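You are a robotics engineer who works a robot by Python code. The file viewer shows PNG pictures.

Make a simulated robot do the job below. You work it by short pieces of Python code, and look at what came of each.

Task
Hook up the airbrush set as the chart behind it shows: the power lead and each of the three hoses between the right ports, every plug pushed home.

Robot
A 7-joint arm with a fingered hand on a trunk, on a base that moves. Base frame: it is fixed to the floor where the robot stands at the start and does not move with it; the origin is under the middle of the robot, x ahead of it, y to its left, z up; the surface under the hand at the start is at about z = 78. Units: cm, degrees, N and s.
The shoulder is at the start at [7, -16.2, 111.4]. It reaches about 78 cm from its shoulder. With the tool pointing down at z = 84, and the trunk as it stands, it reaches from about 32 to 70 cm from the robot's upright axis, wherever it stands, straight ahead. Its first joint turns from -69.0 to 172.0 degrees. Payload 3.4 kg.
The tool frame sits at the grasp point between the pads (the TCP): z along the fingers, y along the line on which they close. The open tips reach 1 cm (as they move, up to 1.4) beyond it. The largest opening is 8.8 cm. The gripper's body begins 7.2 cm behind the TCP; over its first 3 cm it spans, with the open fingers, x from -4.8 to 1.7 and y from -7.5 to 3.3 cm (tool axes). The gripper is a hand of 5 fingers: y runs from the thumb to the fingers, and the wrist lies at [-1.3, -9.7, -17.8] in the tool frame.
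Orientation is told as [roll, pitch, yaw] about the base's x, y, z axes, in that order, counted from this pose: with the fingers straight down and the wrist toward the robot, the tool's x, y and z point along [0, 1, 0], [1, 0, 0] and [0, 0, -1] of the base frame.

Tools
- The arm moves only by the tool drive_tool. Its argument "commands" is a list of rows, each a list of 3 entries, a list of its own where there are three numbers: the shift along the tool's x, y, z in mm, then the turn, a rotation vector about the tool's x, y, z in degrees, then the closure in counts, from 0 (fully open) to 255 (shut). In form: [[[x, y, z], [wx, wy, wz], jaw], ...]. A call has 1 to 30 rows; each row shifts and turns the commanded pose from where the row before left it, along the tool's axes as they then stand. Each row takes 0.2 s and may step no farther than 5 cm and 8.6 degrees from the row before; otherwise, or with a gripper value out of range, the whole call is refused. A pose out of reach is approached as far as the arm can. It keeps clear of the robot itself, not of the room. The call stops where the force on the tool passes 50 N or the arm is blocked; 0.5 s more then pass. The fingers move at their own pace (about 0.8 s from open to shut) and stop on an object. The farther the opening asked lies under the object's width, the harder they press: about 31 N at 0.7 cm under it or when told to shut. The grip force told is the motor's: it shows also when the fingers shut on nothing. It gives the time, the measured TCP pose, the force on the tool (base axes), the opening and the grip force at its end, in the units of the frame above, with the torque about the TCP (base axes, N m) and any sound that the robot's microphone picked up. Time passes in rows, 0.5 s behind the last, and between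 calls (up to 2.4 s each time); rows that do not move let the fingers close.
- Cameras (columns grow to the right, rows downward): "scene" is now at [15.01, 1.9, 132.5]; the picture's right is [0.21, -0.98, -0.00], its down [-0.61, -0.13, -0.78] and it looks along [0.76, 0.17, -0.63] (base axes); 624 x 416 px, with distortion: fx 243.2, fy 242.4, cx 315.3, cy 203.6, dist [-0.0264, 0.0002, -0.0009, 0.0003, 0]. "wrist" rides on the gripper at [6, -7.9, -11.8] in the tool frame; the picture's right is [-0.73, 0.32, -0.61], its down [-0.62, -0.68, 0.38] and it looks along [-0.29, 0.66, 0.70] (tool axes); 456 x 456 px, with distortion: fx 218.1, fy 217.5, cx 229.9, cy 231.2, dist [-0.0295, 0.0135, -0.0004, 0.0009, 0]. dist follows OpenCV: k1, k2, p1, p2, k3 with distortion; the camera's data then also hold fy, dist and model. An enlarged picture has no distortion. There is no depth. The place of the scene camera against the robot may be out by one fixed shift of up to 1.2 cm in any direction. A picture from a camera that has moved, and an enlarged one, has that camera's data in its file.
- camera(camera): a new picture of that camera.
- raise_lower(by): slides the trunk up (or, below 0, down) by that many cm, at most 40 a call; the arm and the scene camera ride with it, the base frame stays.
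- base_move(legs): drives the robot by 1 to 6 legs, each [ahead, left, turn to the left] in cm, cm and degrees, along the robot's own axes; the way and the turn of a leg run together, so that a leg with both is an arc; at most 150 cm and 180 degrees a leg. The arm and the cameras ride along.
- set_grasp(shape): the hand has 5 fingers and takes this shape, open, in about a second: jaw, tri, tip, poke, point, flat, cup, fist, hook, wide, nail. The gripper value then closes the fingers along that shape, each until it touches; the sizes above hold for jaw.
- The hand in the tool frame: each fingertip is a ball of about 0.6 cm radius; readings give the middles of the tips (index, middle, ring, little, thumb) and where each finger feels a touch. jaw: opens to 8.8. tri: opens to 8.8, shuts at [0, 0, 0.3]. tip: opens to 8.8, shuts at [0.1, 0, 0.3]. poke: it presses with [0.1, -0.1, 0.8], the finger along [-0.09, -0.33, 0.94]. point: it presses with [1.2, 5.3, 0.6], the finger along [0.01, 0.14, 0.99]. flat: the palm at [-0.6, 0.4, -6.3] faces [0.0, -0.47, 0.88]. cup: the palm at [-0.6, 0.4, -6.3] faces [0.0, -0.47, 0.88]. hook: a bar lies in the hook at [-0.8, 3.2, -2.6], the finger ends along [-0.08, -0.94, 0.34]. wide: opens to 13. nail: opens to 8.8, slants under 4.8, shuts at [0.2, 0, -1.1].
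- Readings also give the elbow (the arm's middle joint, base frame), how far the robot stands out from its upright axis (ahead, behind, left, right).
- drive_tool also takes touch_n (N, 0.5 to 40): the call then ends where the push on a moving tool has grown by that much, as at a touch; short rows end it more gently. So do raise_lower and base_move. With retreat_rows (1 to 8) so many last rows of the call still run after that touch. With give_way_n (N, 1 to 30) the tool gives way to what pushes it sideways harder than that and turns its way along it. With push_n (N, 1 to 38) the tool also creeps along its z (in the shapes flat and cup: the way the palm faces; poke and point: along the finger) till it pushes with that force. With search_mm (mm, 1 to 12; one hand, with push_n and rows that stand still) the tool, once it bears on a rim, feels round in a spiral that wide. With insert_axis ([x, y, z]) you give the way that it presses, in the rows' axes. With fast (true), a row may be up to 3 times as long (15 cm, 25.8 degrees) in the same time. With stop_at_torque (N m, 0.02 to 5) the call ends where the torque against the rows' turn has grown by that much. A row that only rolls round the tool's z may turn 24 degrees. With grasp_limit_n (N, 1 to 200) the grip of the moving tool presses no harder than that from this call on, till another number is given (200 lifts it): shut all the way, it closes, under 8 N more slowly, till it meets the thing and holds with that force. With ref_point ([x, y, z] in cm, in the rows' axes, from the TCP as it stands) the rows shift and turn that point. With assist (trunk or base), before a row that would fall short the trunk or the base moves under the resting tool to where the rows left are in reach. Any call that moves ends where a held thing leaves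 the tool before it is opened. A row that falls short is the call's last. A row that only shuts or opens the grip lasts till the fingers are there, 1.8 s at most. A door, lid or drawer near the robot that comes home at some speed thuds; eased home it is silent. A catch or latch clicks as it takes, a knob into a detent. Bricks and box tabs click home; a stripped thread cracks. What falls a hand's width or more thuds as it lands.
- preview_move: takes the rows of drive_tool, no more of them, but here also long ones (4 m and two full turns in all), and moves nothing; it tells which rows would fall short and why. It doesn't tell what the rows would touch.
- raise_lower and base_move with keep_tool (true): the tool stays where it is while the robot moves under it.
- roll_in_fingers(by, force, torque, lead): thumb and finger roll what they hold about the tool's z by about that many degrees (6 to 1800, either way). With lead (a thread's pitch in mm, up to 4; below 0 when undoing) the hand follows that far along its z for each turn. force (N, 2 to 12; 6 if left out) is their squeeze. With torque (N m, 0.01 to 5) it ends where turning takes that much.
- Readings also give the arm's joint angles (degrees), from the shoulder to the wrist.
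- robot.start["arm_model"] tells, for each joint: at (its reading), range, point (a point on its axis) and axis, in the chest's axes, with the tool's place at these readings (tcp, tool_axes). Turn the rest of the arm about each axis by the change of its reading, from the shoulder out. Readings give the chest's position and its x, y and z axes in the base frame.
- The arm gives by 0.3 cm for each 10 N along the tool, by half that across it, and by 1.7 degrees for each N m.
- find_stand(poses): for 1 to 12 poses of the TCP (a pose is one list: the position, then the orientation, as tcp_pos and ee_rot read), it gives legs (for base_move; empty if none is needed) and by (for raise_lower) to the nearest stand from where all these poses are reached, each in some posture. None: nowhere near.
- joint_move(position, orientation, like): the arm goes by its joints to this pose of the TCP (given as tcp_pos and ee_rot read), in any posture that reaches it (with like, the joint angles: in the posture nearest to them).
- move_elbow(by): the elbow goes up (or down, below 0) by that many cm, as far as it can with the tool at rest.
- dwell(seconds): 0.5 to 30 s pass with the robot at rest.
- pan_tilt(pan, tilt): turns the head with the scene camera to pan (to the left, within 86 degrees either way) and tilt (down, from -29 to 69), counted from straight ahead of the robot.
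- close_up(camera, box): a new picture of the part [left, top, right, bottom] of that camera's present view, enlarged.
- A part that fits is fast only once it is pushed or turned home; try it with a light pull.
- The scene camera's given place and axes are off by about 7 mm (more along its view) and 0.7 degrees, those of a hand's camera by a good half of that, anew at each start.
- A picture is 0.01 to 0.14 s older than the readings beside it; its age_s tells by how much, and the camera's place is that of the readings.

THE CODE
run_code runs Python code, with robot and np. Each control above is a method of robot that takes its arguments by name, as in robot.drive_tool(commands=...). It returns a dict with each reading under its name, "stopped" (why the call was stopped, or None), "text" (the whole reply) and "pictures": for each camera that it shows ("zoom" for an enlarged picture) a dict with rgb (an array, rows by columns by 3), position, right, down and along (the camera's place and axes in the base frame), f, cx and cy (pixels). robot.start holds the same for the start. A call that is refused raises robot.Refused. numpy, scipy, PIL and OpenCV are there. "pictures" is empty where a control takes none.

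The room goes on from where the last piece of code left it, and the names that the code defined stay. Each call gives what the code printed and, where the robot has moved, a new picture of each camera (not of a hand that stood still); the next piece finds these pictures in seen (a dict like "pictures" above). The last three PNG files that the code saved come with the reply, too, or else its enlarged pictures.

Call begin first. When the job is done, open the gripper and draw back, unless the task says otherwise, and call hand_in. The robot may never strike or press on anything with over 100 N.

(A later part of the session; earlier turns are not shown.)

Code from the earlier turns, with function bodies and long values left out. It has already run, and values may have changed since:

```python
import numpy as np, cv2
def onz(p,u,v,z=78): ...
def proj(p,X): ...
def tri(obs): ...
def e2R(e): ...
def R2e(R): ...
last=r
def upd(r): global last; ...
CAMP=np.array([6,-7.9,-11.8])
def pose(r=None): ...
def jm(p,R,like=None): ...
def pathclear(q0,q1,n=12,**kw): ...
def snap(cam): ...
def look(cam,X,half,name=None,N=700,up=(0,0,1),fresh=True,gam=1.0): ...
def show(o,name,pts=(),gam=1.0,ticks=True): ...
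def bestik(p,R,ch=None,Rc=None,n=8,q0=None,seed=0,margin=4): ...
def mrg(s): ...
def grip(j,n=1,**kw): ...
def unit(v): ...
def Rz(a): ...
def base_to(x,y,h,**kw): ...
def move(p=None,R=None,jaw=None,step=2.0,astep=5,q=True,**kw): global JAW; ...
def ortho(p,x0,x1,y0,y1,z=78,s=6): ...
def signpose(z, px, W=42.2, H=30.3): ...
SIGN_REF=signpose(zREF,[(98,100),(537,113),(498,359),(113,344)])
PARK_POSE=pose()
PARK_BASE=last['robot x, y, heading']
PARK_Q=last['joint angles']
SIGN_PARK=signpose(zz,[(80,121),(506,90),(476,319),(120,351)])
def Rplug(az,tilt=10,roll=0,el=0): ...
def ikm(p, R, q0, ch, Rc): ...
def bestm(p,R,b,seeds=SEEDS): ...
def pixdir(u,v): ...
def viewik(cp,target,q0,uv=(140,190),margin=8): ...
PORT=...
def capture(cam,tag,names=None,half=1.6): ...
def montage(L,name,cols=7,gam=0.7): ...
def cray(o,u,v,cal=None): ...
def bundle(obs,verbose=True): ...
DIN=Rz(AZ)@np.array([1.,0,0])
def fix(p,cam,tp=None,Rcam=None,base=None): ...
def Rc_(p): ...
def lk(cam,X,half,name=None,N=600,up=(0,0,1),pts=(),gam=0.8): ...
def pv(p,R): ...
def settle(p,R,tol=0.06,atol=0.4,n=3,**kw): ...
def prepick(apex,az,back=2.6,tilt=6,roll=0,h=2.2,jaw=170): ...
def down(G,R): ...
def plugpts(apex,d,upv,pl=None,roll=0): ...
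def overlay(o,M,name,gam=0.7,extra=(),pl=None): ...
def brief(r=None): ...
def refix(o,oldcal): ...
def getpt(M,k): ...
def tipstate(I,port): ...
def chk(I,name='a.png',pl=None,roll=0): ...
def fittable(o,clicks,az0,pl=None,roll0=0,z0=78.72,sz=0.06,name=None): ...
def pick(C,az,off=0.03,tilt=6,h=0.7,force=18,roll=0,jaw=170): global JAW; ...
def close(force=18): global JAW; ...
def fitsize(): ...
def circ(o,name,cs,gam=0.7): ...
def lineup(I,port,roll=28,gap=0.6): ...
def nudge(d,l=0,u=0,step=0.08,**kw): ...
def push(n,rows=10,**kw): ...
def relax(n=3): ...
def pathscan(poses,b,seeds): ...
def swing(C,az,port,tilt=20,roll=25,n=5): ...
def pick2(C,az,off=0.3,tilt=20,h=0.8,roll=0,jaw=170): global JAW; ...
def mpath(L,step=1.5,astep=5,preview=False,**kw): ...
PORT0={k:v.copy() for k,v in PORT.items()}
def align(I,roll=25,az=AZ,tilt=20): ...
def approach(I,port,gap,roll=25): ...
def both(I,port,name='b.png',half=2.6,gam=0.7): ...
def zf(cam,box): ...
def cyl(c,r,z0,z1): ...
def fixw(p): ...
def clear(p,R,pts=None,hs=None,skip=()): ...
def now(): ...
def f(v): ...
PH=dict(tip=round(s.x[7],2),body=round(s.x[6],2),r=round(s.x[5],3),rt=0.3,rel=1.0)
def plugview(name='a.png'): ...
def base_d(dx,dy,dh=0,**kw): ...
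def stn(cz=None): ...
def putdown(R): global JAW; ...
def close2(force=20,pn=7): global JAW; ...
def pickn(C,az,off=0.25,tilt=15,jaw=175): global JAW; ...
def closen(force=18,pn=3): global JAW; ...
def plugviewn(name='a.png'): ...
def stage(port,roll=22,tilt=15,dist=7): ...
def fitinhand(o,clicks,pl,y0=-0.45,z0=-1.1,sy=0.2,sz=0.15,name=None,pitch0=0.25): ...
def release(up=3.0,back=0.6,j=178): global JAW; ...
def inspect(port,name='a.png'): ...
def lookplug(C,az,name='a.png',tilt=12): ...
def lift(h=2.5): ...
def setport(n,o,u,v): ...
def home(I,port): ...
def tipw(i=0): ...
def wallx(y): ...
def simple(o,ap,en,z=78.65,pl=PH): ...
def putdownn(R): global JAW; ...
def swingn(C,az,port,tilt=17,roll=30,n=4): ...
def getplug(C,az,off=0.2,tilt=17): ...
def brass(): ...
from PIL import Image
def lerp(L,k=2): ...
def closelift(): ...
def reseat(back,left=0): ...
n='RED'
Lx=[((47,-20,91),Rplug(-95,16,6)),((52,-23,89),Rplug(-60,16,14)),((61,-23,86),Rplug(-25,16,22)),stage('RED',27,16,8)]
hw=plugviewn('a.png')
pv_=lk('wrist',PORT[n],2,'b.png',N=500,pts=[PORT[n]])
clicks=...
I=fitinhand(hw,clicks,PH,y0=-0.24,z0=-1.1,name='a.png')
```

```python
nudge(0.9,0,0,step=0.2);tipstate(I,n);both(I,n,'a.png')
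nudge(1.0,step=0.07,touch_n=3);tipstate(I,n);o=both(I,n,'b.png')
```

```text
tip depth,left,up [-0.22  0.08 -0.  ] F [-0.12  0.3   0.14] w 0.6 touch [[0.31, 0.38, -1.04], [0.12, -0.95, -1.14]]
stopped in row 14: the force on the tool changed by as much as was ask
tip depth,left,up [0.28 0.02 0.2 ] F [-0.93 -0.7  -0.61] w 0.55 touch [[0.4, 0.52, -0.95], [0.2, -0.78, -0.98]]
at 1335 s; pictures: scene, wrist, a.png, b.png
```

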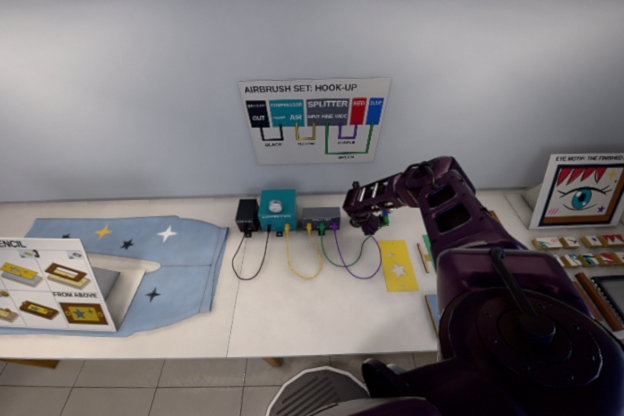

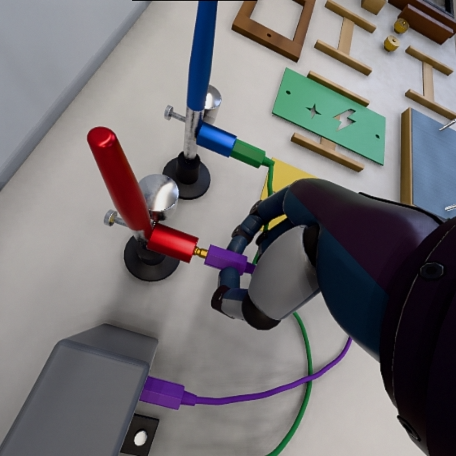

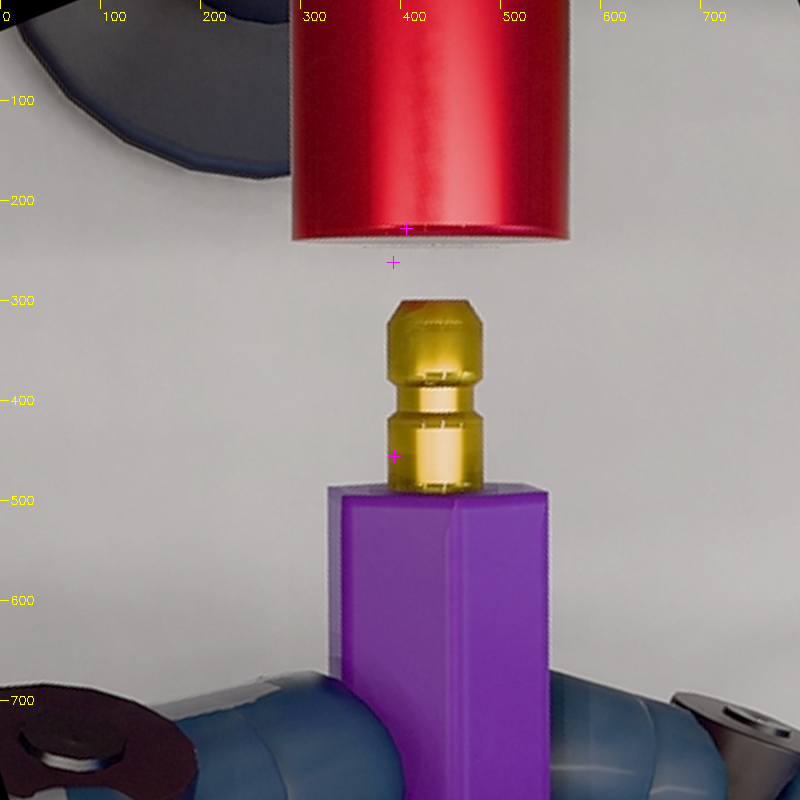

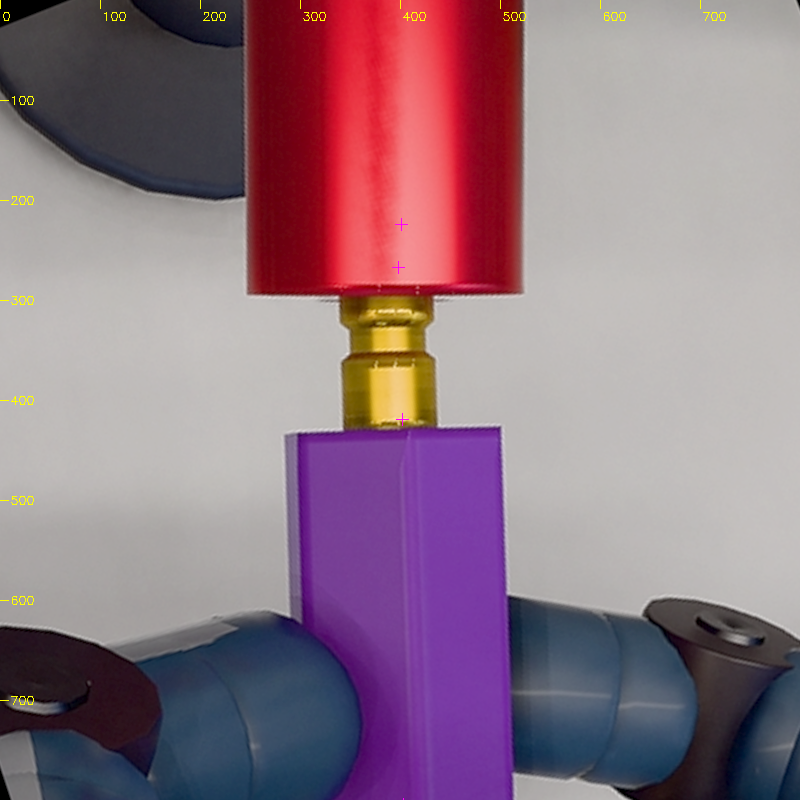

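```python
nudge(0.3,0,-0.14,step=0.05,touch_n=5);tipstate(I,n);o=both(I,n,'b.png');print(last['finger_force'],last['fingertips'])
```

```text
tip depth,left,up [0.57 0.   0.07] F [-3.38 -0.27 -0.29] w 0.52 touch [[0.32, 0.49, -1.03], [0.16, -0.74, -1.15]]
18.0 [[0.29, 0.73, -1.04], [-0.64, -0.23, -5.09], [-2.08, -0.29, -5.52], [-3.06, -0.39, -5.87], [-0.1, -1.22, -1.13]]
at 1337 s; pictures: scene, wrist, b.png
```

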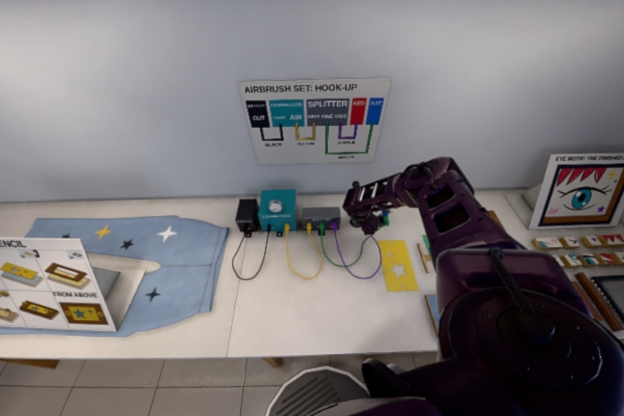

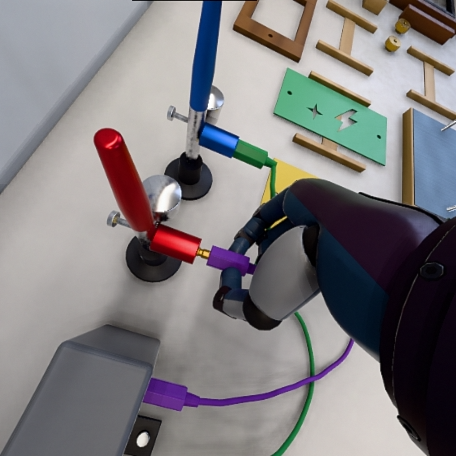

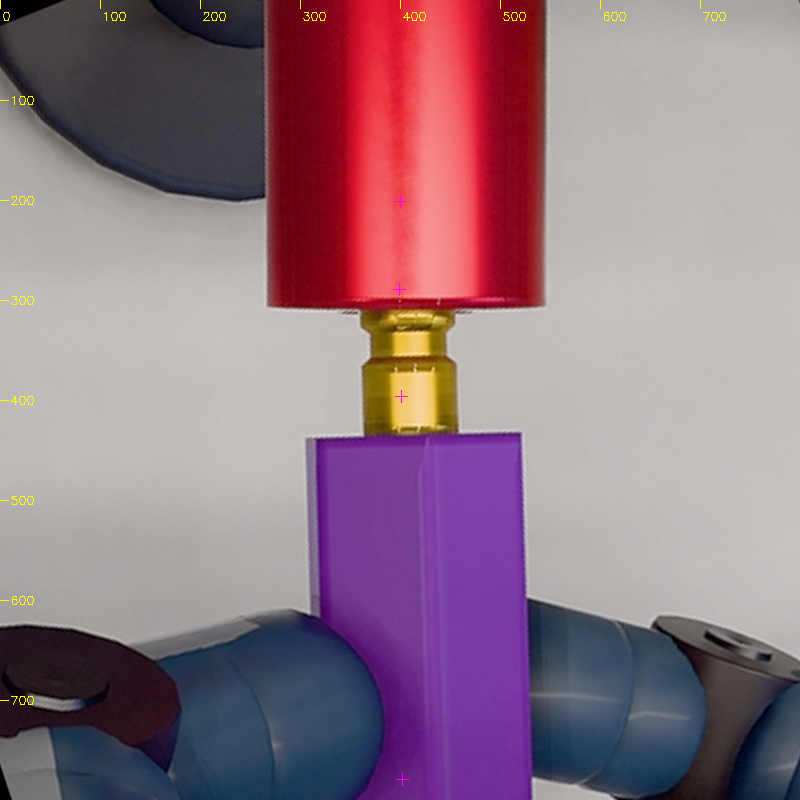

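```python
nudge(0.0,0.03,-0.05,step=0.05)
r=push(12,rows=8);tipstate(I,n);both(I,n,'a.png')
if last['grip_width']>0.4 and not r['stopped']:
    r=push(17,rows=10);tipstate(I,n);both(I,n,'b.png')
brief()
```

```text
tip depth,left,up [ 1.02  0.07 -0.01] F [-7.64 -0.43 -0.67] w 0.52 touch [[0.28, 0.47, -0.96], [0.05, -0.87, -1.12]]
    heard : snap
tip depth,left,up [ 1.73 -0.01 -0.04] F [-12.08  -0.44  -0.74] w 0.5 touch [[0.39, 0.46, -0.94], [-0.06, -0.83, -1.22]]
t 1342.5 tcp [77.58, -21.98, 84.51] rot [16.2, 19.4, -103.4] F [-12.08, 0.34, -0.74] w 0.5 ff 17.8 stop None
   q [62.5, 44.8, -117.6, 55.0, -107.3, 49.8, -12.7] elb [56.79, -24.88, 123.01] base [16.43, -3.91, 25.2] chz 135.01
    touch : [[0.39, 0.46, -0.94], None, None, None, [-0.06, -0.83, -1.22]]
    heard : snap
at 1343 s; pictures: scene, wrist, a.png, b.png
```

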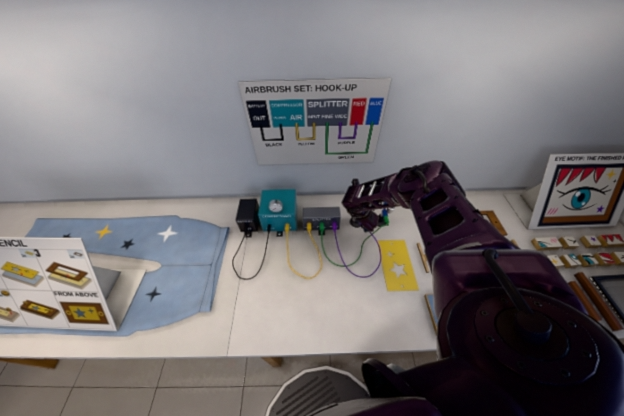

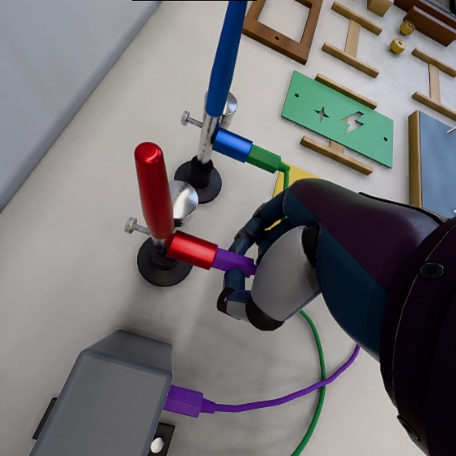

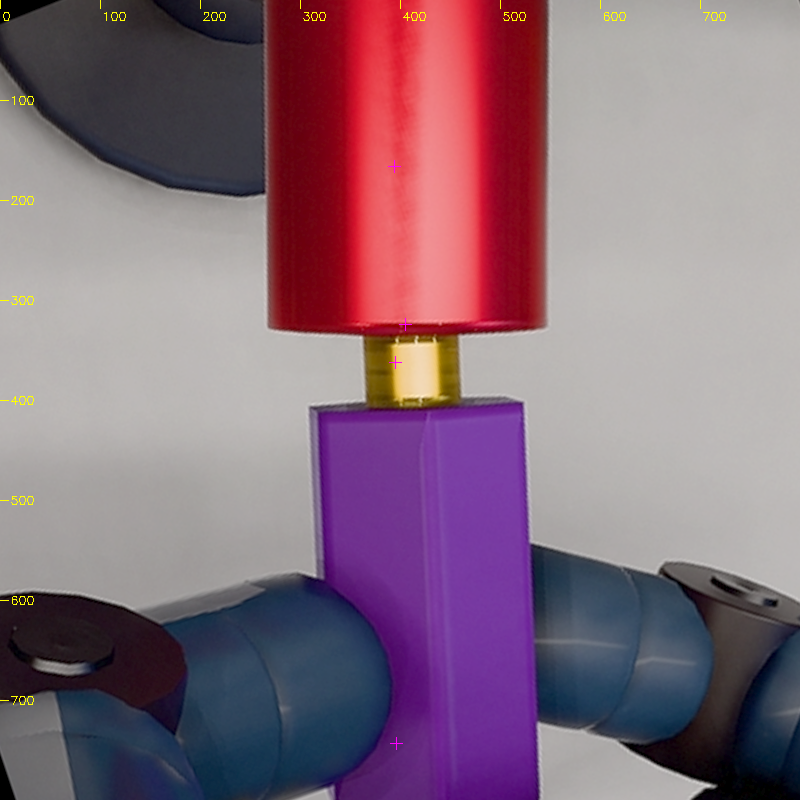

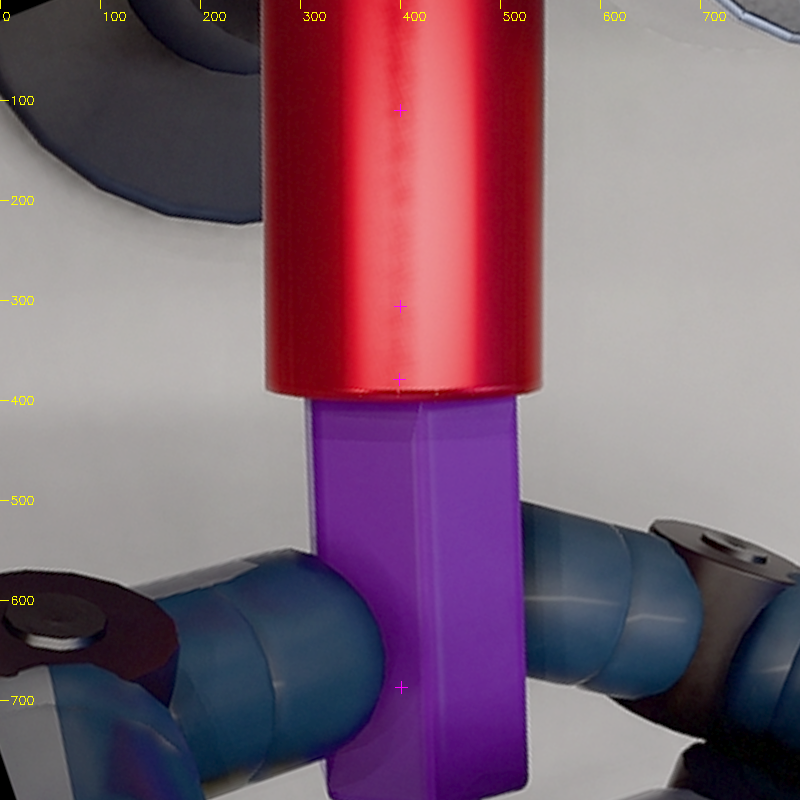

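```python
relax();release(up=3.5,back=0.5);o=inspect(n,'a.png')
p,R=pose();move(p+[-5,-6,9],R,step=1.2,q=False,touch_n=5);upd(robot.dwell(seconds=0.5));brief()
z=zf('scene',[200,180,440,340]);Image.fromarray(ortho(z,44,92,-42,30,78.3,14)).save('b.png')
print(SIGN_REF,SIGN_PARK,PARK_POSE,PARK_BASE,PARK_Q)
```

```text
relaxed [-2.31, -1.6, -1.16]
t 1357.8 tcp [69.68, -28.65, 96.83] rot [16.2, 19.6, -103.3] F [0.15, -0.16, 0.02] w 2.59 ff 0.0 stop None
   q [79.5, 78.0, -118.2, 102.1, -122.9, 66.9, -4.0] elb [50.07, -38.29, 132.04] base [16.44, -3.91, 25.2] chz 135.05
(array([ 53.35,  -1.15,  78.35, -12.48,  29.42,  -0.54]), array([[ 72.41,  16.53, 104.57],
       [ 63.47, -24.71, 104.91],
       [ 48.88, -21.77,  78.52],
       [ 57.81,  19.47,  78.18]]), np.float64(2.2376232398345337)) (array([52.68, 73.8 , 78.65, -5.32, 29.6 , -0.59]), array([[ 69.46,  93.74, 104.81],
       [ 65.76,  51.71, 105.19],
       [ 50.83,  52.78,  78.84],
       [ 54.53,  94.82,  78.46]]), np.float64(0.5045915225159519)) (array([ 65.75,  73.79, 102.04]), array([[-0.04,  0.8 , -0.6 ],
       [ 1.  ,  0.04, -0.02],
       [ 0.01, -0.6 , -0.8 ]])) [18.6, 85.67, 0.5] [75.3, 32.0, -106.1, 81.0, 80.5, -64.6, 50.6]
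at 1358 s; pictures: scene, wrist, a.png, b.png
```

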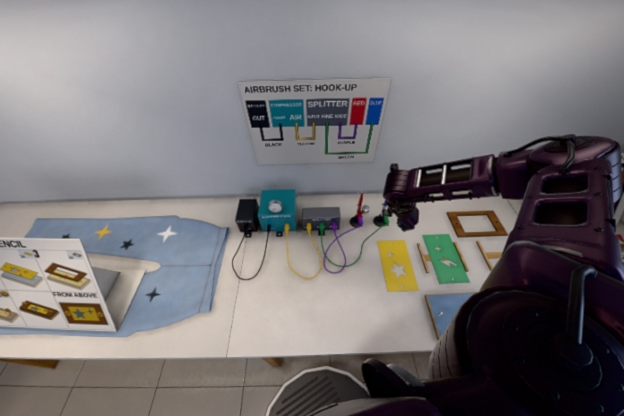

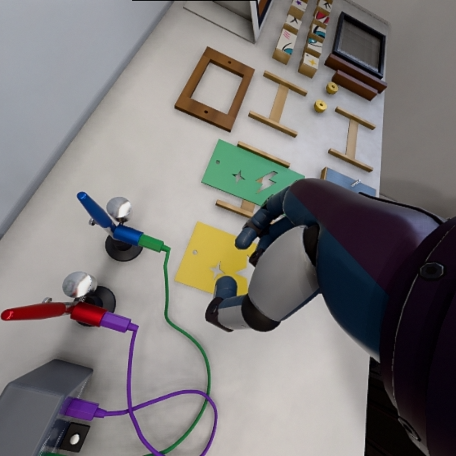

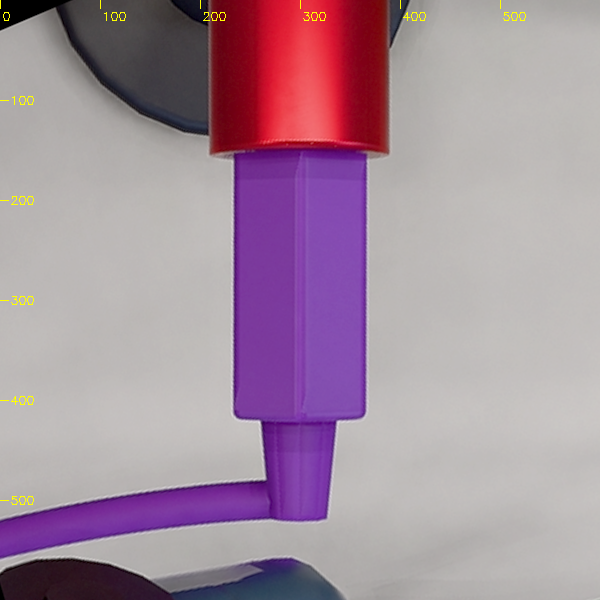

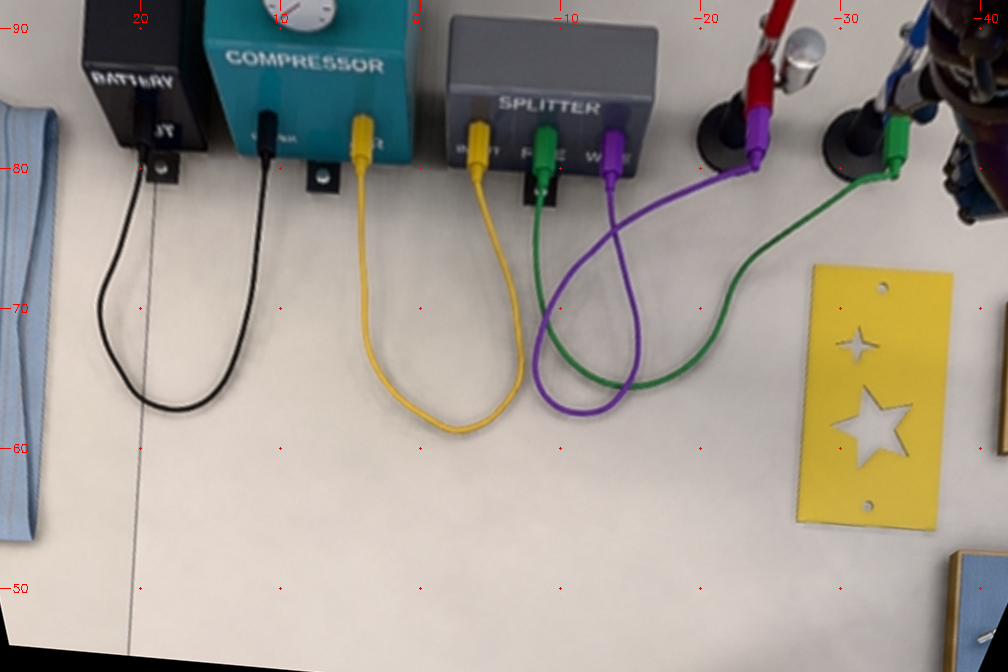

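```python
base_to(1,-4,25.2)
upd(robot.raise_lower(by=141.5-last['chest position'][2]))
base_to(1,-4,0.5)
upd(robot.set_grasp(shape='jaw'));JAW=60;r=grip(60)
Rg=e2R([0,31,1.0]);Pq=np.array([54,-16.3,116.5])
o_=bestm(Pq,Rg,stn(),[PARK_Q]);print(o_,pathclear(np.array(last['joint angles']),o_[0][1]));brief()
```

```text
t 1359.7 tcp [54.46, -28.71, 96.95] rot [16.2, 19.6, -103.3] F [-0.2, 0.7, 0.5] w 2.59 ff 0.0 stop None
   q [79.5, 77.9, -118.2, 102.2, -122.9, 67.0, -4.0] elb [35.04, -38.8, 132.01] base [1.35, -3.84, 25.4] chz 135.12
t 1363.2 tcp [38.65, -49.21, 103.27] rot [16.3, 19.6, -128.6] F [0.2, -0.7, 0.5] w 2.59 ff 0.0 stop None
   q [80.3, 78.0, -118.9, 102.4, -122.8, 67.1, -3.9] elb [16.45, -50.12, 138.23] base [0.84, -4.21, 0.6] chz 141.26
[(15, array([ 101.,   30., -118.,   81.,   99.,  -66.,   47.]))] {}
t 1366.1 tcp [38.61, -49.23, 103.27] rot [16.2, 19.5, -128.5] F [-0.29, 0.01, 0.0] w 6.94 ff 8.4 stop None
   q [80.3, 78.0, -118.9, 102.4, -122.8, 67.1, -3.9] elb [17.02, -50.1, 138.47] base [0.84, -4.22, 0.6] chz 141.26
at 1366 s; pictures: scene, wrist
```

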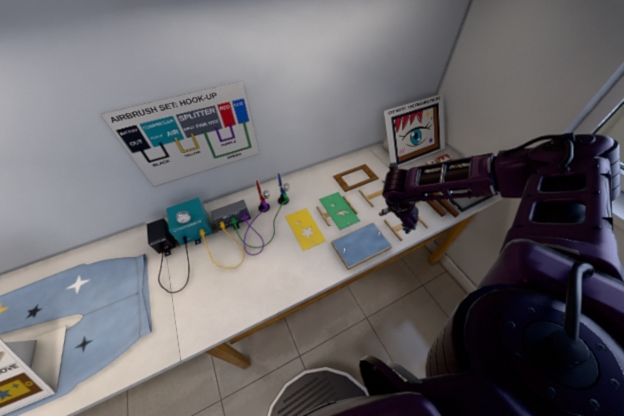

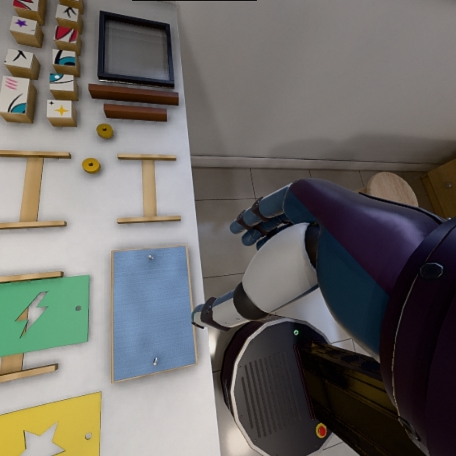

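```python
jm(Pq,Rg,like=o_[0][1])
base_to(1,85.7,0.5)
base_to(12,85.7,0.5)
upd(robot.pan_tilt(pan=-10,tilt=48))
s=snap('scene');Image.fromarray(s['rgb']).resize((1248,832)).save('a.png');brief()
```

```text
t 1370.7 tcp [54.21, -16.33, 116.42] rot [0.1, 31.2, 1.4] F [-0.1, 0.1, 0.5] w 6.87 ff 0.1 stop None
   q [91.9, 31.4, -108.0, 79.6, 90.2, -69.6, 47.8] elb [36.03, -33.84, 143.85] base [0.84, -4.22, 0.6] chz 143.83
t 1375.6 tcp [54.72, 73.74, 116.29] rot [0.1, 31.0, 0.9] F [-0.6, -0.9, 0.1] w 6.87 ff 0.0 stop None
   q [91.9, 31.5, -108.0, 79.6, 90.2, -69.5, 47.8] elb [36.42, 56.68, 143.78] base [1.8, 86.27, 0.0] chz 143.85
t 1377.3 tcp [65.07, 73.29, 116.33] rot [0.1, 31.3, 0.9] F [-0.7, 0.6, -0.5] w 6.87 ff 0.2 stop None
   q [91.9, 31.4, -108.0, 79.5, 90.2, -69.6, 47.8] elb [46.61, 56.06, 144.11] base [11.69, 85.84, -0.3] chz 143.95
t 1378.5 tcp [64.99, 73.34, 116.49] rot [0.2, 31.1, 0.8] F [0.2, 0.1, 0.4] w 6.87 ff 0.1 stop None
   q [91.9, 31.5, -108.0, 79.7, 90.2, -69.5, 47.9] elb [46.61, 56.06, 144.11] base [11.7, 85.83, -0.3] chz 143.87
at 1379 s; pictures: scene, wrist, a.png
```

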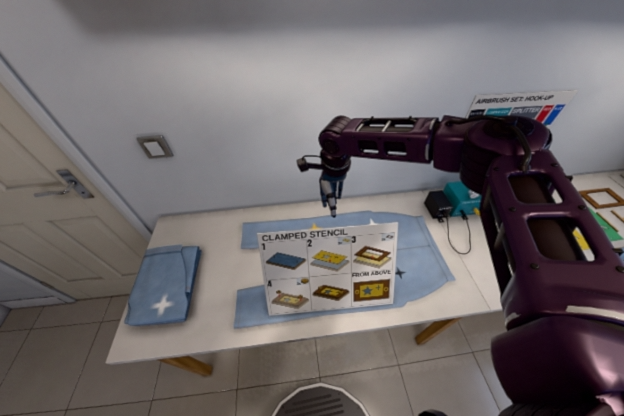

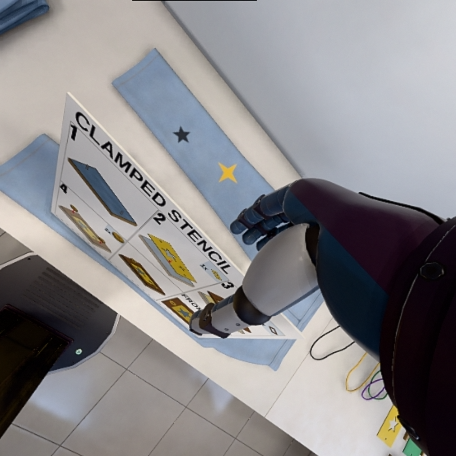

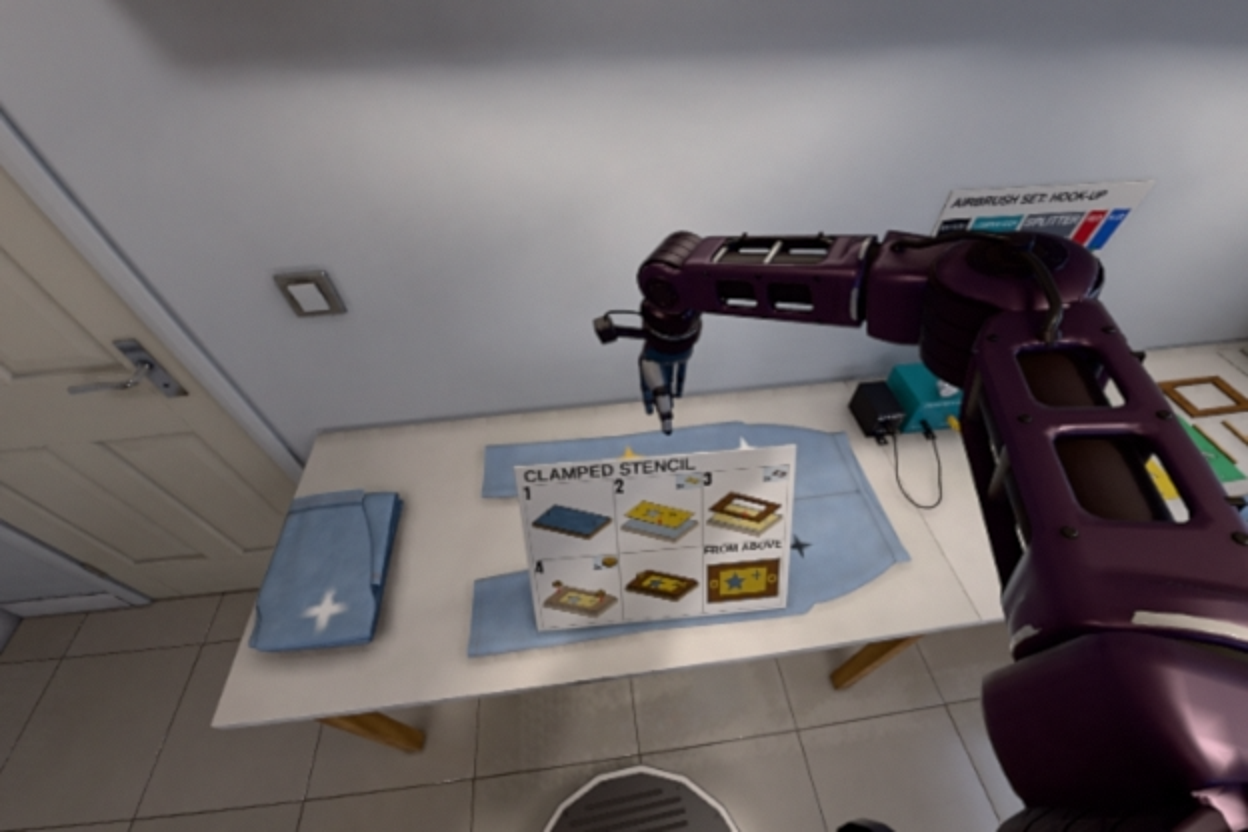

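```python
base_to(18.3,85.7,0.3)
z=zf('scene',[230,210,430,350]);show(z,'a.png');print(z['rgb'].shape)
```

```text
t 1380.3 tcp [71.46, 73.87, 116.55] rot [-0.1, 31.0, 1.4] F [-0.1, -0.8, -0.9] w 6.87 ff 0.1 stop None
   q [92.0, 31.5, -108.1, 79.8, 90.2, -69.5, 47.9] elb [53.48, 56.04, 143.98] base [18.38, 85.78, 0.5] chz 143.87
(414, 624, 3)
at 1380 s; pictures: scene, wrist, a.png
```

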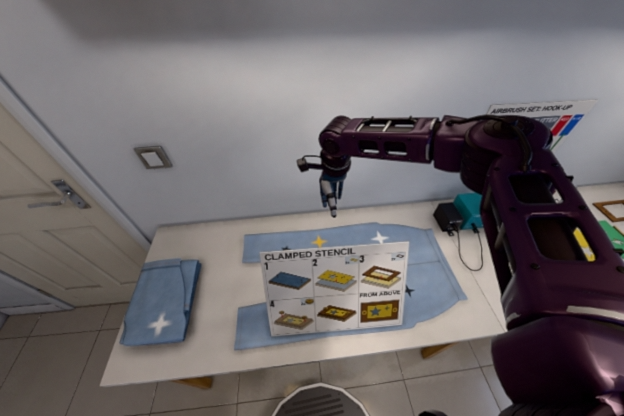

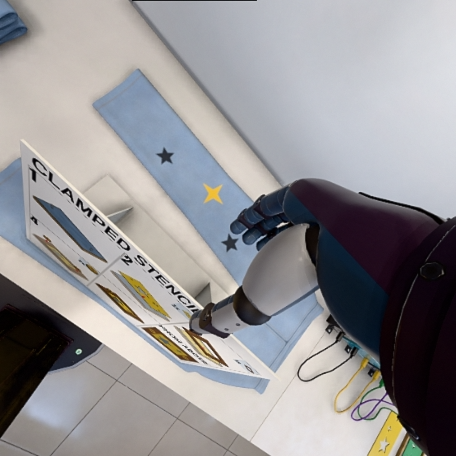

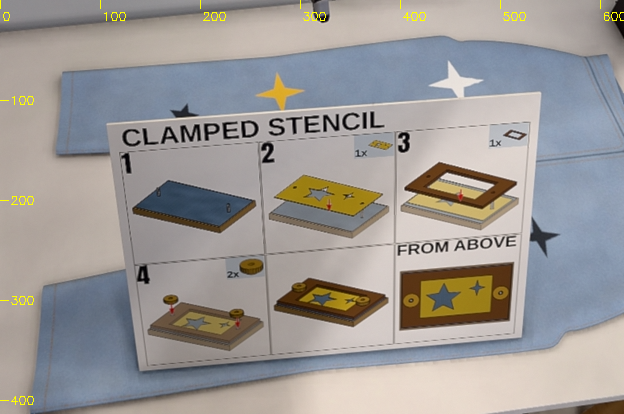

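```python
SP=signpose(z,[(107,121),(541,92),(521,337),(140,371)]);print(SP)
w=fixw(seen['wrist'])
print('wrist check',proj(w,SP[1][0]),proj(w,SP[1][1]),' seen (21,139),(275,375)')
print(tri([(z,107,121),(w,21,139)]),tri([(z,541,92),(w,275,375)]))
v=SP[0];Gs=v[:3]+Rz(v[3]+12.48)@np.array([12.72,-2.02,23.33]);us=Rz(v[3])@np.array([np.sin(np.radians(v[4])),0,np.cos(np.radians(v[4]))]);print(Gs,us)
Rg=e2R([0,31,v[3]+5.5])
move(Gs+us*7,Rg,step=1.0,touch_n=3)
```

```text
(array([51.87, 74.41, 78.64, -5.38, 30.48,  0.33]), array([[ 69.19,  93.8 , 104.85],
       [ 65.11,  51.8 , 104.65],
       [ 49.83,  53.41,  78.53],
       [ 53.91,  95.41,  78.74]]), np.float64(0.7534817044805777))
wrist check [ 23.54 140.13] [280.82 378.75]  seen (21,139),(275,375)
(array([ 69.13,  93.81, 105.13]), [0.03, 0.03]) (array([ 65.07,  51.91, 104.02]), [0.41, 0.41])
[ 64.74  73.98 101.97] [ 0.51 -0.05  0.86]
t 1384.4 tcp [68.46, 73.77, 107.91] rot [0.3, 31.2, 0.3] F [-0.7, 0.2, 0.3] w 6.87 ff 0.1 stop None
   q [83.3, 32.4, -112.0, 83.1, 81.8, -60.4, 55.2] elb [52.98, 55.57, 139.95] base [18.38, 85.78, 0.5] chz 144.07
   err [ 0.19  0.12 -0.09] 0.3 None
at 1384 s; pictures: scene, wrist
```

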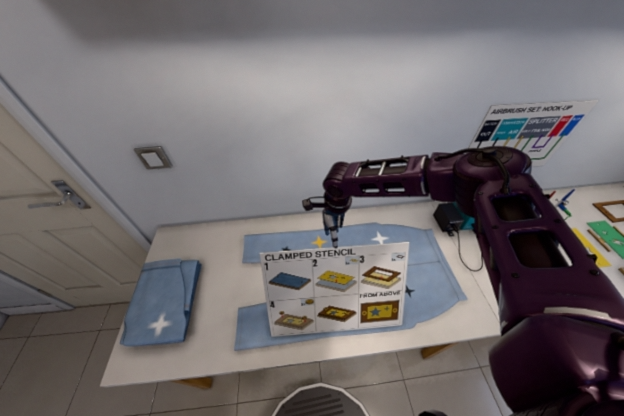

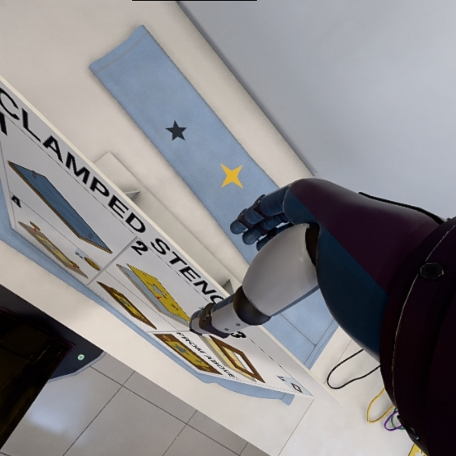

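```python
Gs=Gs+[0.5,-0.1,0]
move(Gs,Rg,step=0.6,touch_n=2.5);upd(robot.dwell(seconds=0.5))
w=fixw(snap('wrist')) if False else None
p,R=pose()
o=lk('wrist',p+R@np.array([3,0,-2.5]),6,'a.png',N=800,up=-R[:,2]);print(last['fingertips'],last.get('touch'),last['mean force'])
```

```text
t 1387.6 tcp [65.18, 73.81, 101.96] rot [0.1, 30.8, -0.1] F [-0.4, -0.2, 0.2] w 6.87 ff 0.0 stop None
   q [76.2, 32.5, -114.0, 85.0, 72.9, -55.1, 62.3] elb [52.13, 55.78, 136.21] base [18.38, 85.78, 0.5] chz 144.06
   err [-0.06 -0.07 -0.01] 0.3 None
[[0.55, 4.05, 0.32], [-0.89, 4.01, 0.33], [-2.26, 4.03, -0.03], [-3.61, 4.03, -1.2], [0.04, -3.99, 0.29]] None [0.22, -0.05, -0.3]
at 1388 s; pictures: scene, wrist, a.png
```

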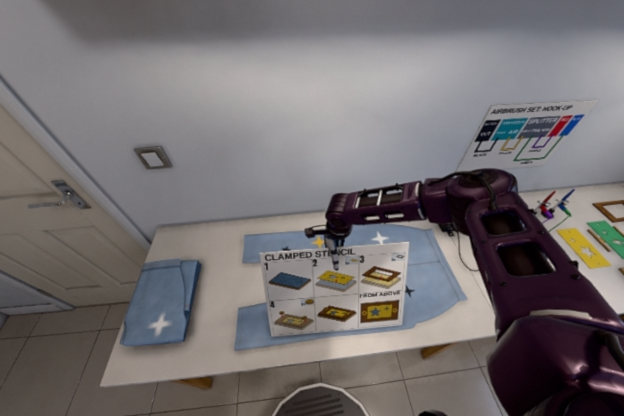

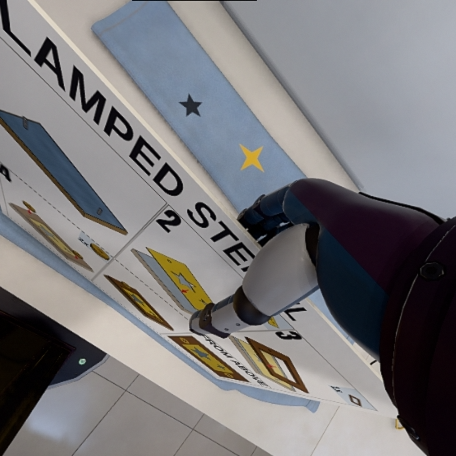

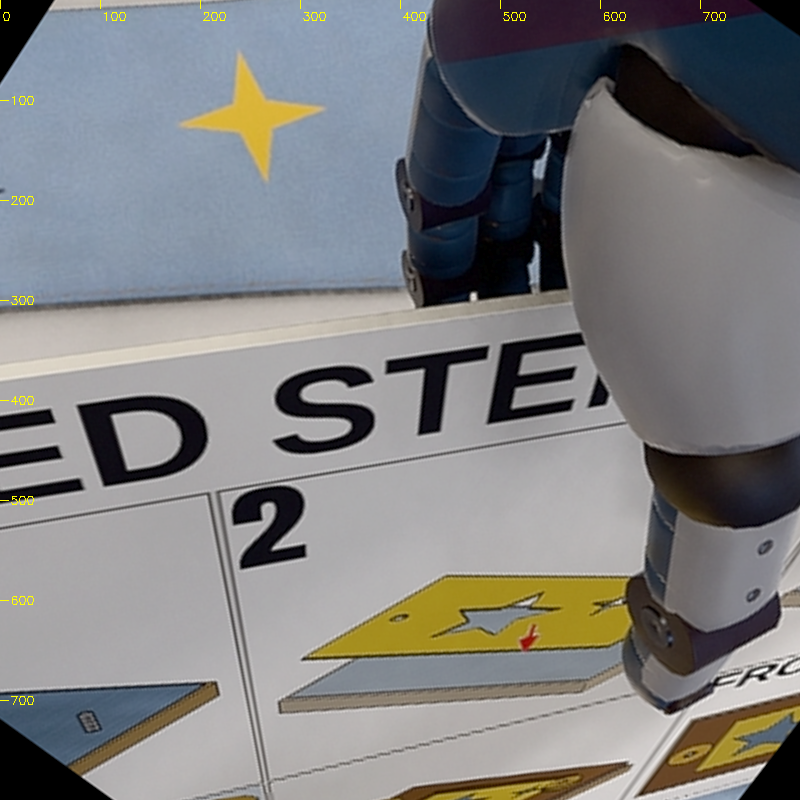

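```python
p,R=pose()
E=[R.T@(onz(o,u,v,104.85)-p) for u,v in [(0,380),(300,340),(560,305)]];print(E)
y0=np.interp(0,[E[2][0],E[0][0]],[E[2][1],E[0][1]]);print('card front at tool y',y0)
r=grip(170,n=2);print(r['grip_width'],r.get('touch'),r.get('mean force'))
```

```text
[array([ 8.25,  0.86, -3.85]), array([ 4.3 ,  0.52, -3.66]), array([ 0.39,  0.19, -3.47])]
card front at tool y 0.19265040233885106
2.92 None [-0.01, -0.06, -0.13]
at 1390 s; pictures: scene, wrist
```

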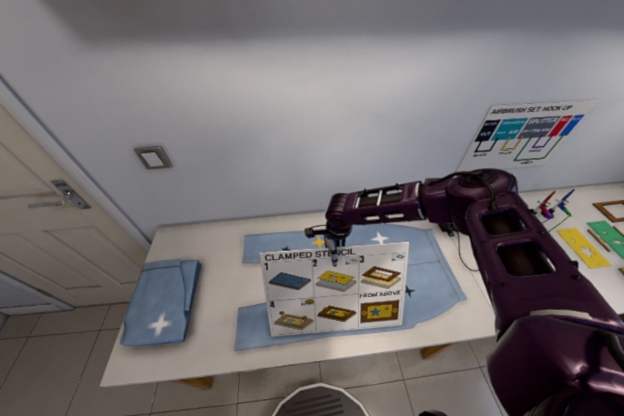

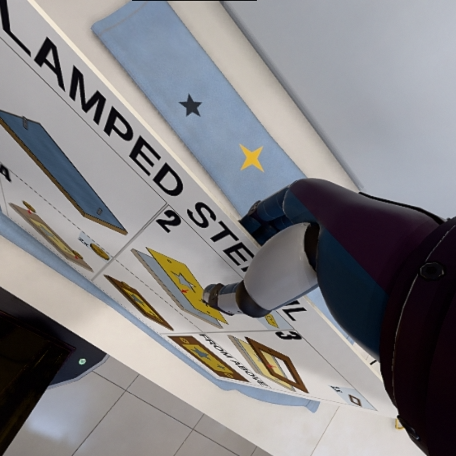

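```python
JAW=170
p,R=pose();move(p+R[:,1]*0.3,R,q=False,step=0.3)
r=grip(255,n=4,grasp_limit_n=25);JAW=255;print(r['grip_width'],r['finger_force'],r.get('touch'),r.get('mean force'))
p,R=pose();Rc2=e2R([0,37.5,R2e(R)[2]])
move(p+[0,0,1.8],Rc2,step=0.3,astep=1.2);upd(robot.dwell(seconds=1));print(last['mean force'],last['grip_width'],last['finger_force'],last['wrist_torque'])
z=zf('scene',[230,210,430,350]);show(z,'a.png')
```

```text
0.0 25.0 [[0.57, -0.05, 0.38], [-0.72, -0.04, 0.27], [-2.27, -0.36, 0.13], [-3.46, -0.43, -1.12], [0.16, -0.36, 0.28]] [0.05, -0.17, 0.32]
t 1393.6 tcp [65.61, 73.73, 103.66] rot [-0.1, 37.5, -0.2] F [0.4, -0.2, -3.4] w 0.0 ff 25.2 stop None
   q [77.1, 30.7, -111.5, 79.1, 83.7, -61.0, 52.8] elb [52.29, 56.67, 136.69] base [18.38, 85.78, 0.5] chz 144.06
    touch : [[0.6, -0.01, 0.38], [-0.61, -0.1, 0.41], [-2.23, -0.43, 0.02], None, [0.11, -0.47, 0.14]]
   err [ 0.1  -0.08  0.16] 0.3 None
[0.55, -0.25, -2.66] 0.0 24.8 [0.0, -0.07, 0.02]
at 1395 s; pictures: scene, wrist, a.png
```

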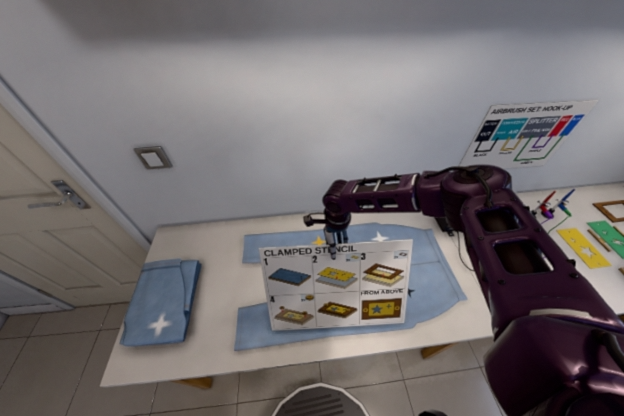

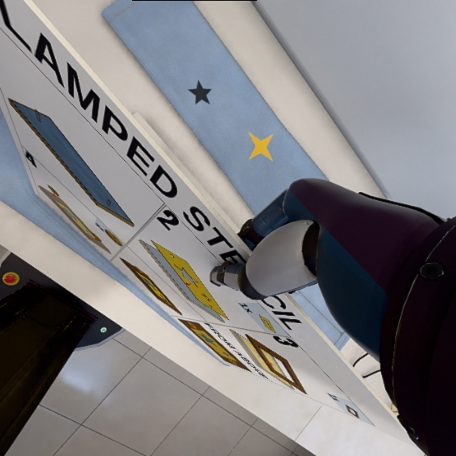

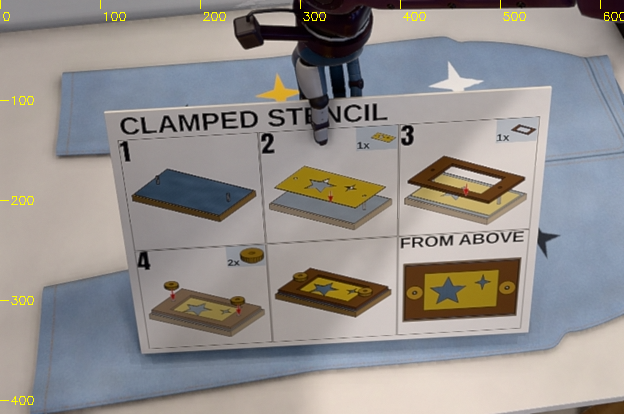

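```python
SH=signpose(z,[(104,111),(551,86),(528,332),(142,354)]);print(SH[0],SH[2],pose()[0])
rel=SH[0][:3]-pose()[0];print(rel)
upd(robot.raise_lower(by=1.0))
p,R=pose();move(p+[0,0,3.5],R,step=0.6,q=False,touch_n=4)
base_to(9.5,85.7,0.5,touch_n=5)
print(last['mean force'] if 'mean force' in last else last['contact_force'],last['finger_force'])
```

```text
[52.66 74.08 80.08 -8.5  28.21 -1.91] 0.2971083266172059 [ 65.6   73.71 103.65]
[-12.94   0.37 -23.57]
t 1399.7 tcp [56.78, 73.81, 108.03] rot [-0.1, 37.5, -0.2] F [0.1, -0.2, -2.1] w 0.0 ff 24.7 stop None
   q [82.6, 32.7, -112.2, 84.4, 86.1, -63.8, 54.5] elb [43.8, 55.63, 140.1] base [9.38, 85.74, 0.7] chz 144.58
    touch : [[0.59, 0.17, 0.41], [-0.71, -0.06, 0.47], [-2.22, -0.43, -0.05], None, [0.14, -0.38, 0.3]]
[0.1, -0.2, -2.1] 24.7
at 1400 s; pictures: scene, wrist
```

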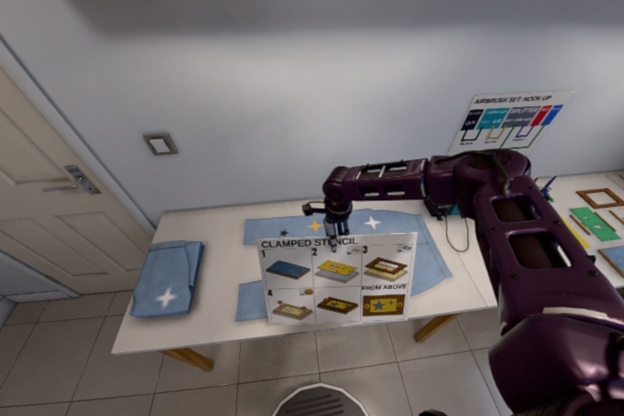

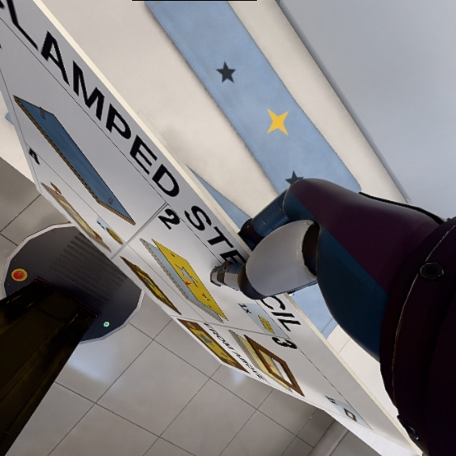

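```python
base_to(8.3,10.8,0.7,touch_n=5);upd(robot.dwell(seconds=1))
z=zf('scene',[230,200,450,350]);show(z,'a.png');print(last['mean force'])
```

```text
t 1414.7 tcp [55.91, -0.62, 108.15] rot [-0.1, 37.6, 0.2] F [-0.8, 0.1, -2.8] w 0.0 ff 24.9 stop None
   q [82.6, 32.7, -112.2, 84.4, 86.1, -63.8, 54.6] elb [43.14, -18.9, 140.28] base [8.65, 11.29, 1.0] chz 144.58
    touch : [[0.63, 0.03, 0.41], [-0.85, 0.03, 0.42], [-2.16, -0.33, 0.03], None, [0.0, -0.32, 0.17]]
[-0.03, 0.09, -2.59]
at 1416 s; pictures: scene, wrist, a.png
```

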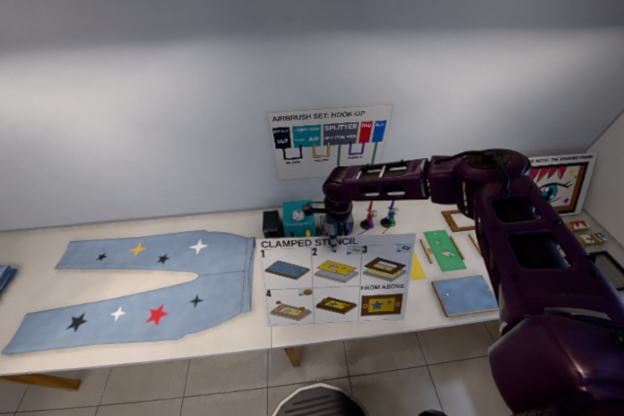

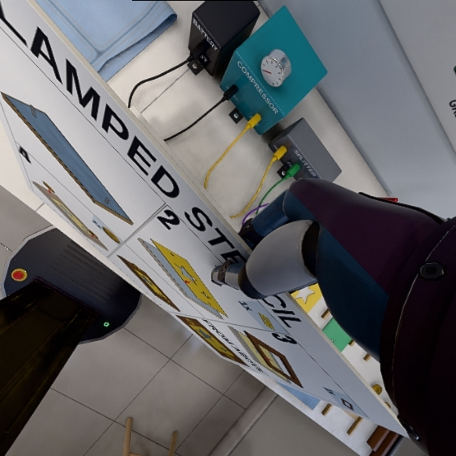

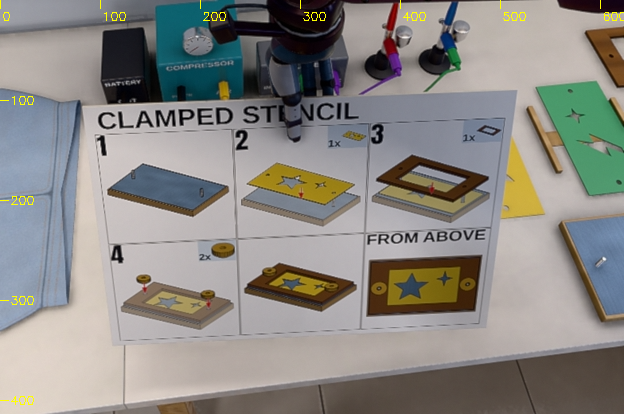

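```python
SH=signpose(z,[(82,105),(516,90),(486,326),(113,345)]);print(SH)
print('edge',[onz(z,u,v,78) for u,v in [(125,401),(320,380),(620,340)]])
w=fixw(seen['wrist'])
print('yellow',onz(w,206,188,78.2),onz(w,232,218,78.2))
print('stencil',onz(z,543,214,78.1),'jeans corner',onz(z,66,304,78.2))
```

```text
(array([43.22,  0.41, 84.31, -7.33, 27.86,  0.07]), array([[ 59.96,  19.49, 111.12],
       [ 54.56, -22.36, 111.07],
       [ 40.52, -20.52,  84.29],
       [ 45.93,  21.33,  84.33]]), np.float64(1.3211019557134733))
edge [array([41.48, 21.14, 78.  ]), array([39.74, -1.51, 78.  ]), array([ 37.75, -38.27,  78.  ])]
yellow [64.34  2.11 78.2 ] [63.32 -6.09 78.2 ]
stencil [ 54.22 -36.53  78.1 ] jeans corner [53.45 27.92 78.2 ]
at 1416 s; pictures: none, as the robot has not moved
```

```python
p,R=pose();Rd=e2R([0,39.0,R2e(R)[2]])
move([p[0]-0.2,p[1]-1.0,103.3],Rd,step=0.5,astep=0.5,touch_n=2);upd(robot.dwell(seconds=0.8));print(last['mean force'])
p,R=pose();move([p[0],p[1],101.2],Rd,step=0.1,touch_n=2.0);upd(robot.dwell(seconds=1.0));print(last['mean force'],last['wrist_torque'],pose()[0])
z=zf('scene',[230,200,450,350]);show(z,'a.png')
```

```text
t 1418.3 tcp [55.48, -1.61, 103.3] rot [0.0, 38.8, 0.1] F [0.1, 0.3, -2.6] w 0.0 ff 24.3 stop None
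   q [76.2, 30.8, -112.2, 76.9, 85.4, -60.4, 50.0] elb [43.09, -17.72, 137.0] base [8.65, 11.29, 1.0] chz 144.58
    touch : [[0.55, 0.14, 0.32], [-0.73, 0.02, 0.47], [-2.27, -0.29, 0.0], None, [0.12, -0.29, 0.22]]
   err [-0.23  0.01  0.  ] 0.2 None
[0.07, 0.04, -2.62]
t 1423.5 tcp [55.68, -1.54, 101.56] rot [0.1, 39.2, 0.4] F [0.6, -0.1, -2.8] w 0.0 ff 25.3 stop stopped in row 19: the force on the tool changed by as much as was asked; the commanded pose now lies on the row's line, as far along as the tool got
   q [73.8, 29.5, -111.8, 73.3, 85.5, -59.2, 48.1] elb [42.66, -17.64, 135.57] base [8.65, 11.29, 1.0] chz 144.58
    touch : [[0.61, 0.11, 0.36], [-0.76, 0.0, 0.38], [-2.2, -0.39, -0.01], [-3.53, -0.64, -0.98], [0.09, -0.27, 0.14]]
   err [0.19 0.07 0.36] 0.3 stopped in row 19: the force on the tool changed by as much as was asked; the commanded pose now lies on the row's line, as far along as the tool got
[0.0, 0.01, -2.52] [0.03, -0.1, 0.05] [ 55.67  -1.56 101.58]
at 1424 s; pictures: scene, wrist, a.png
```

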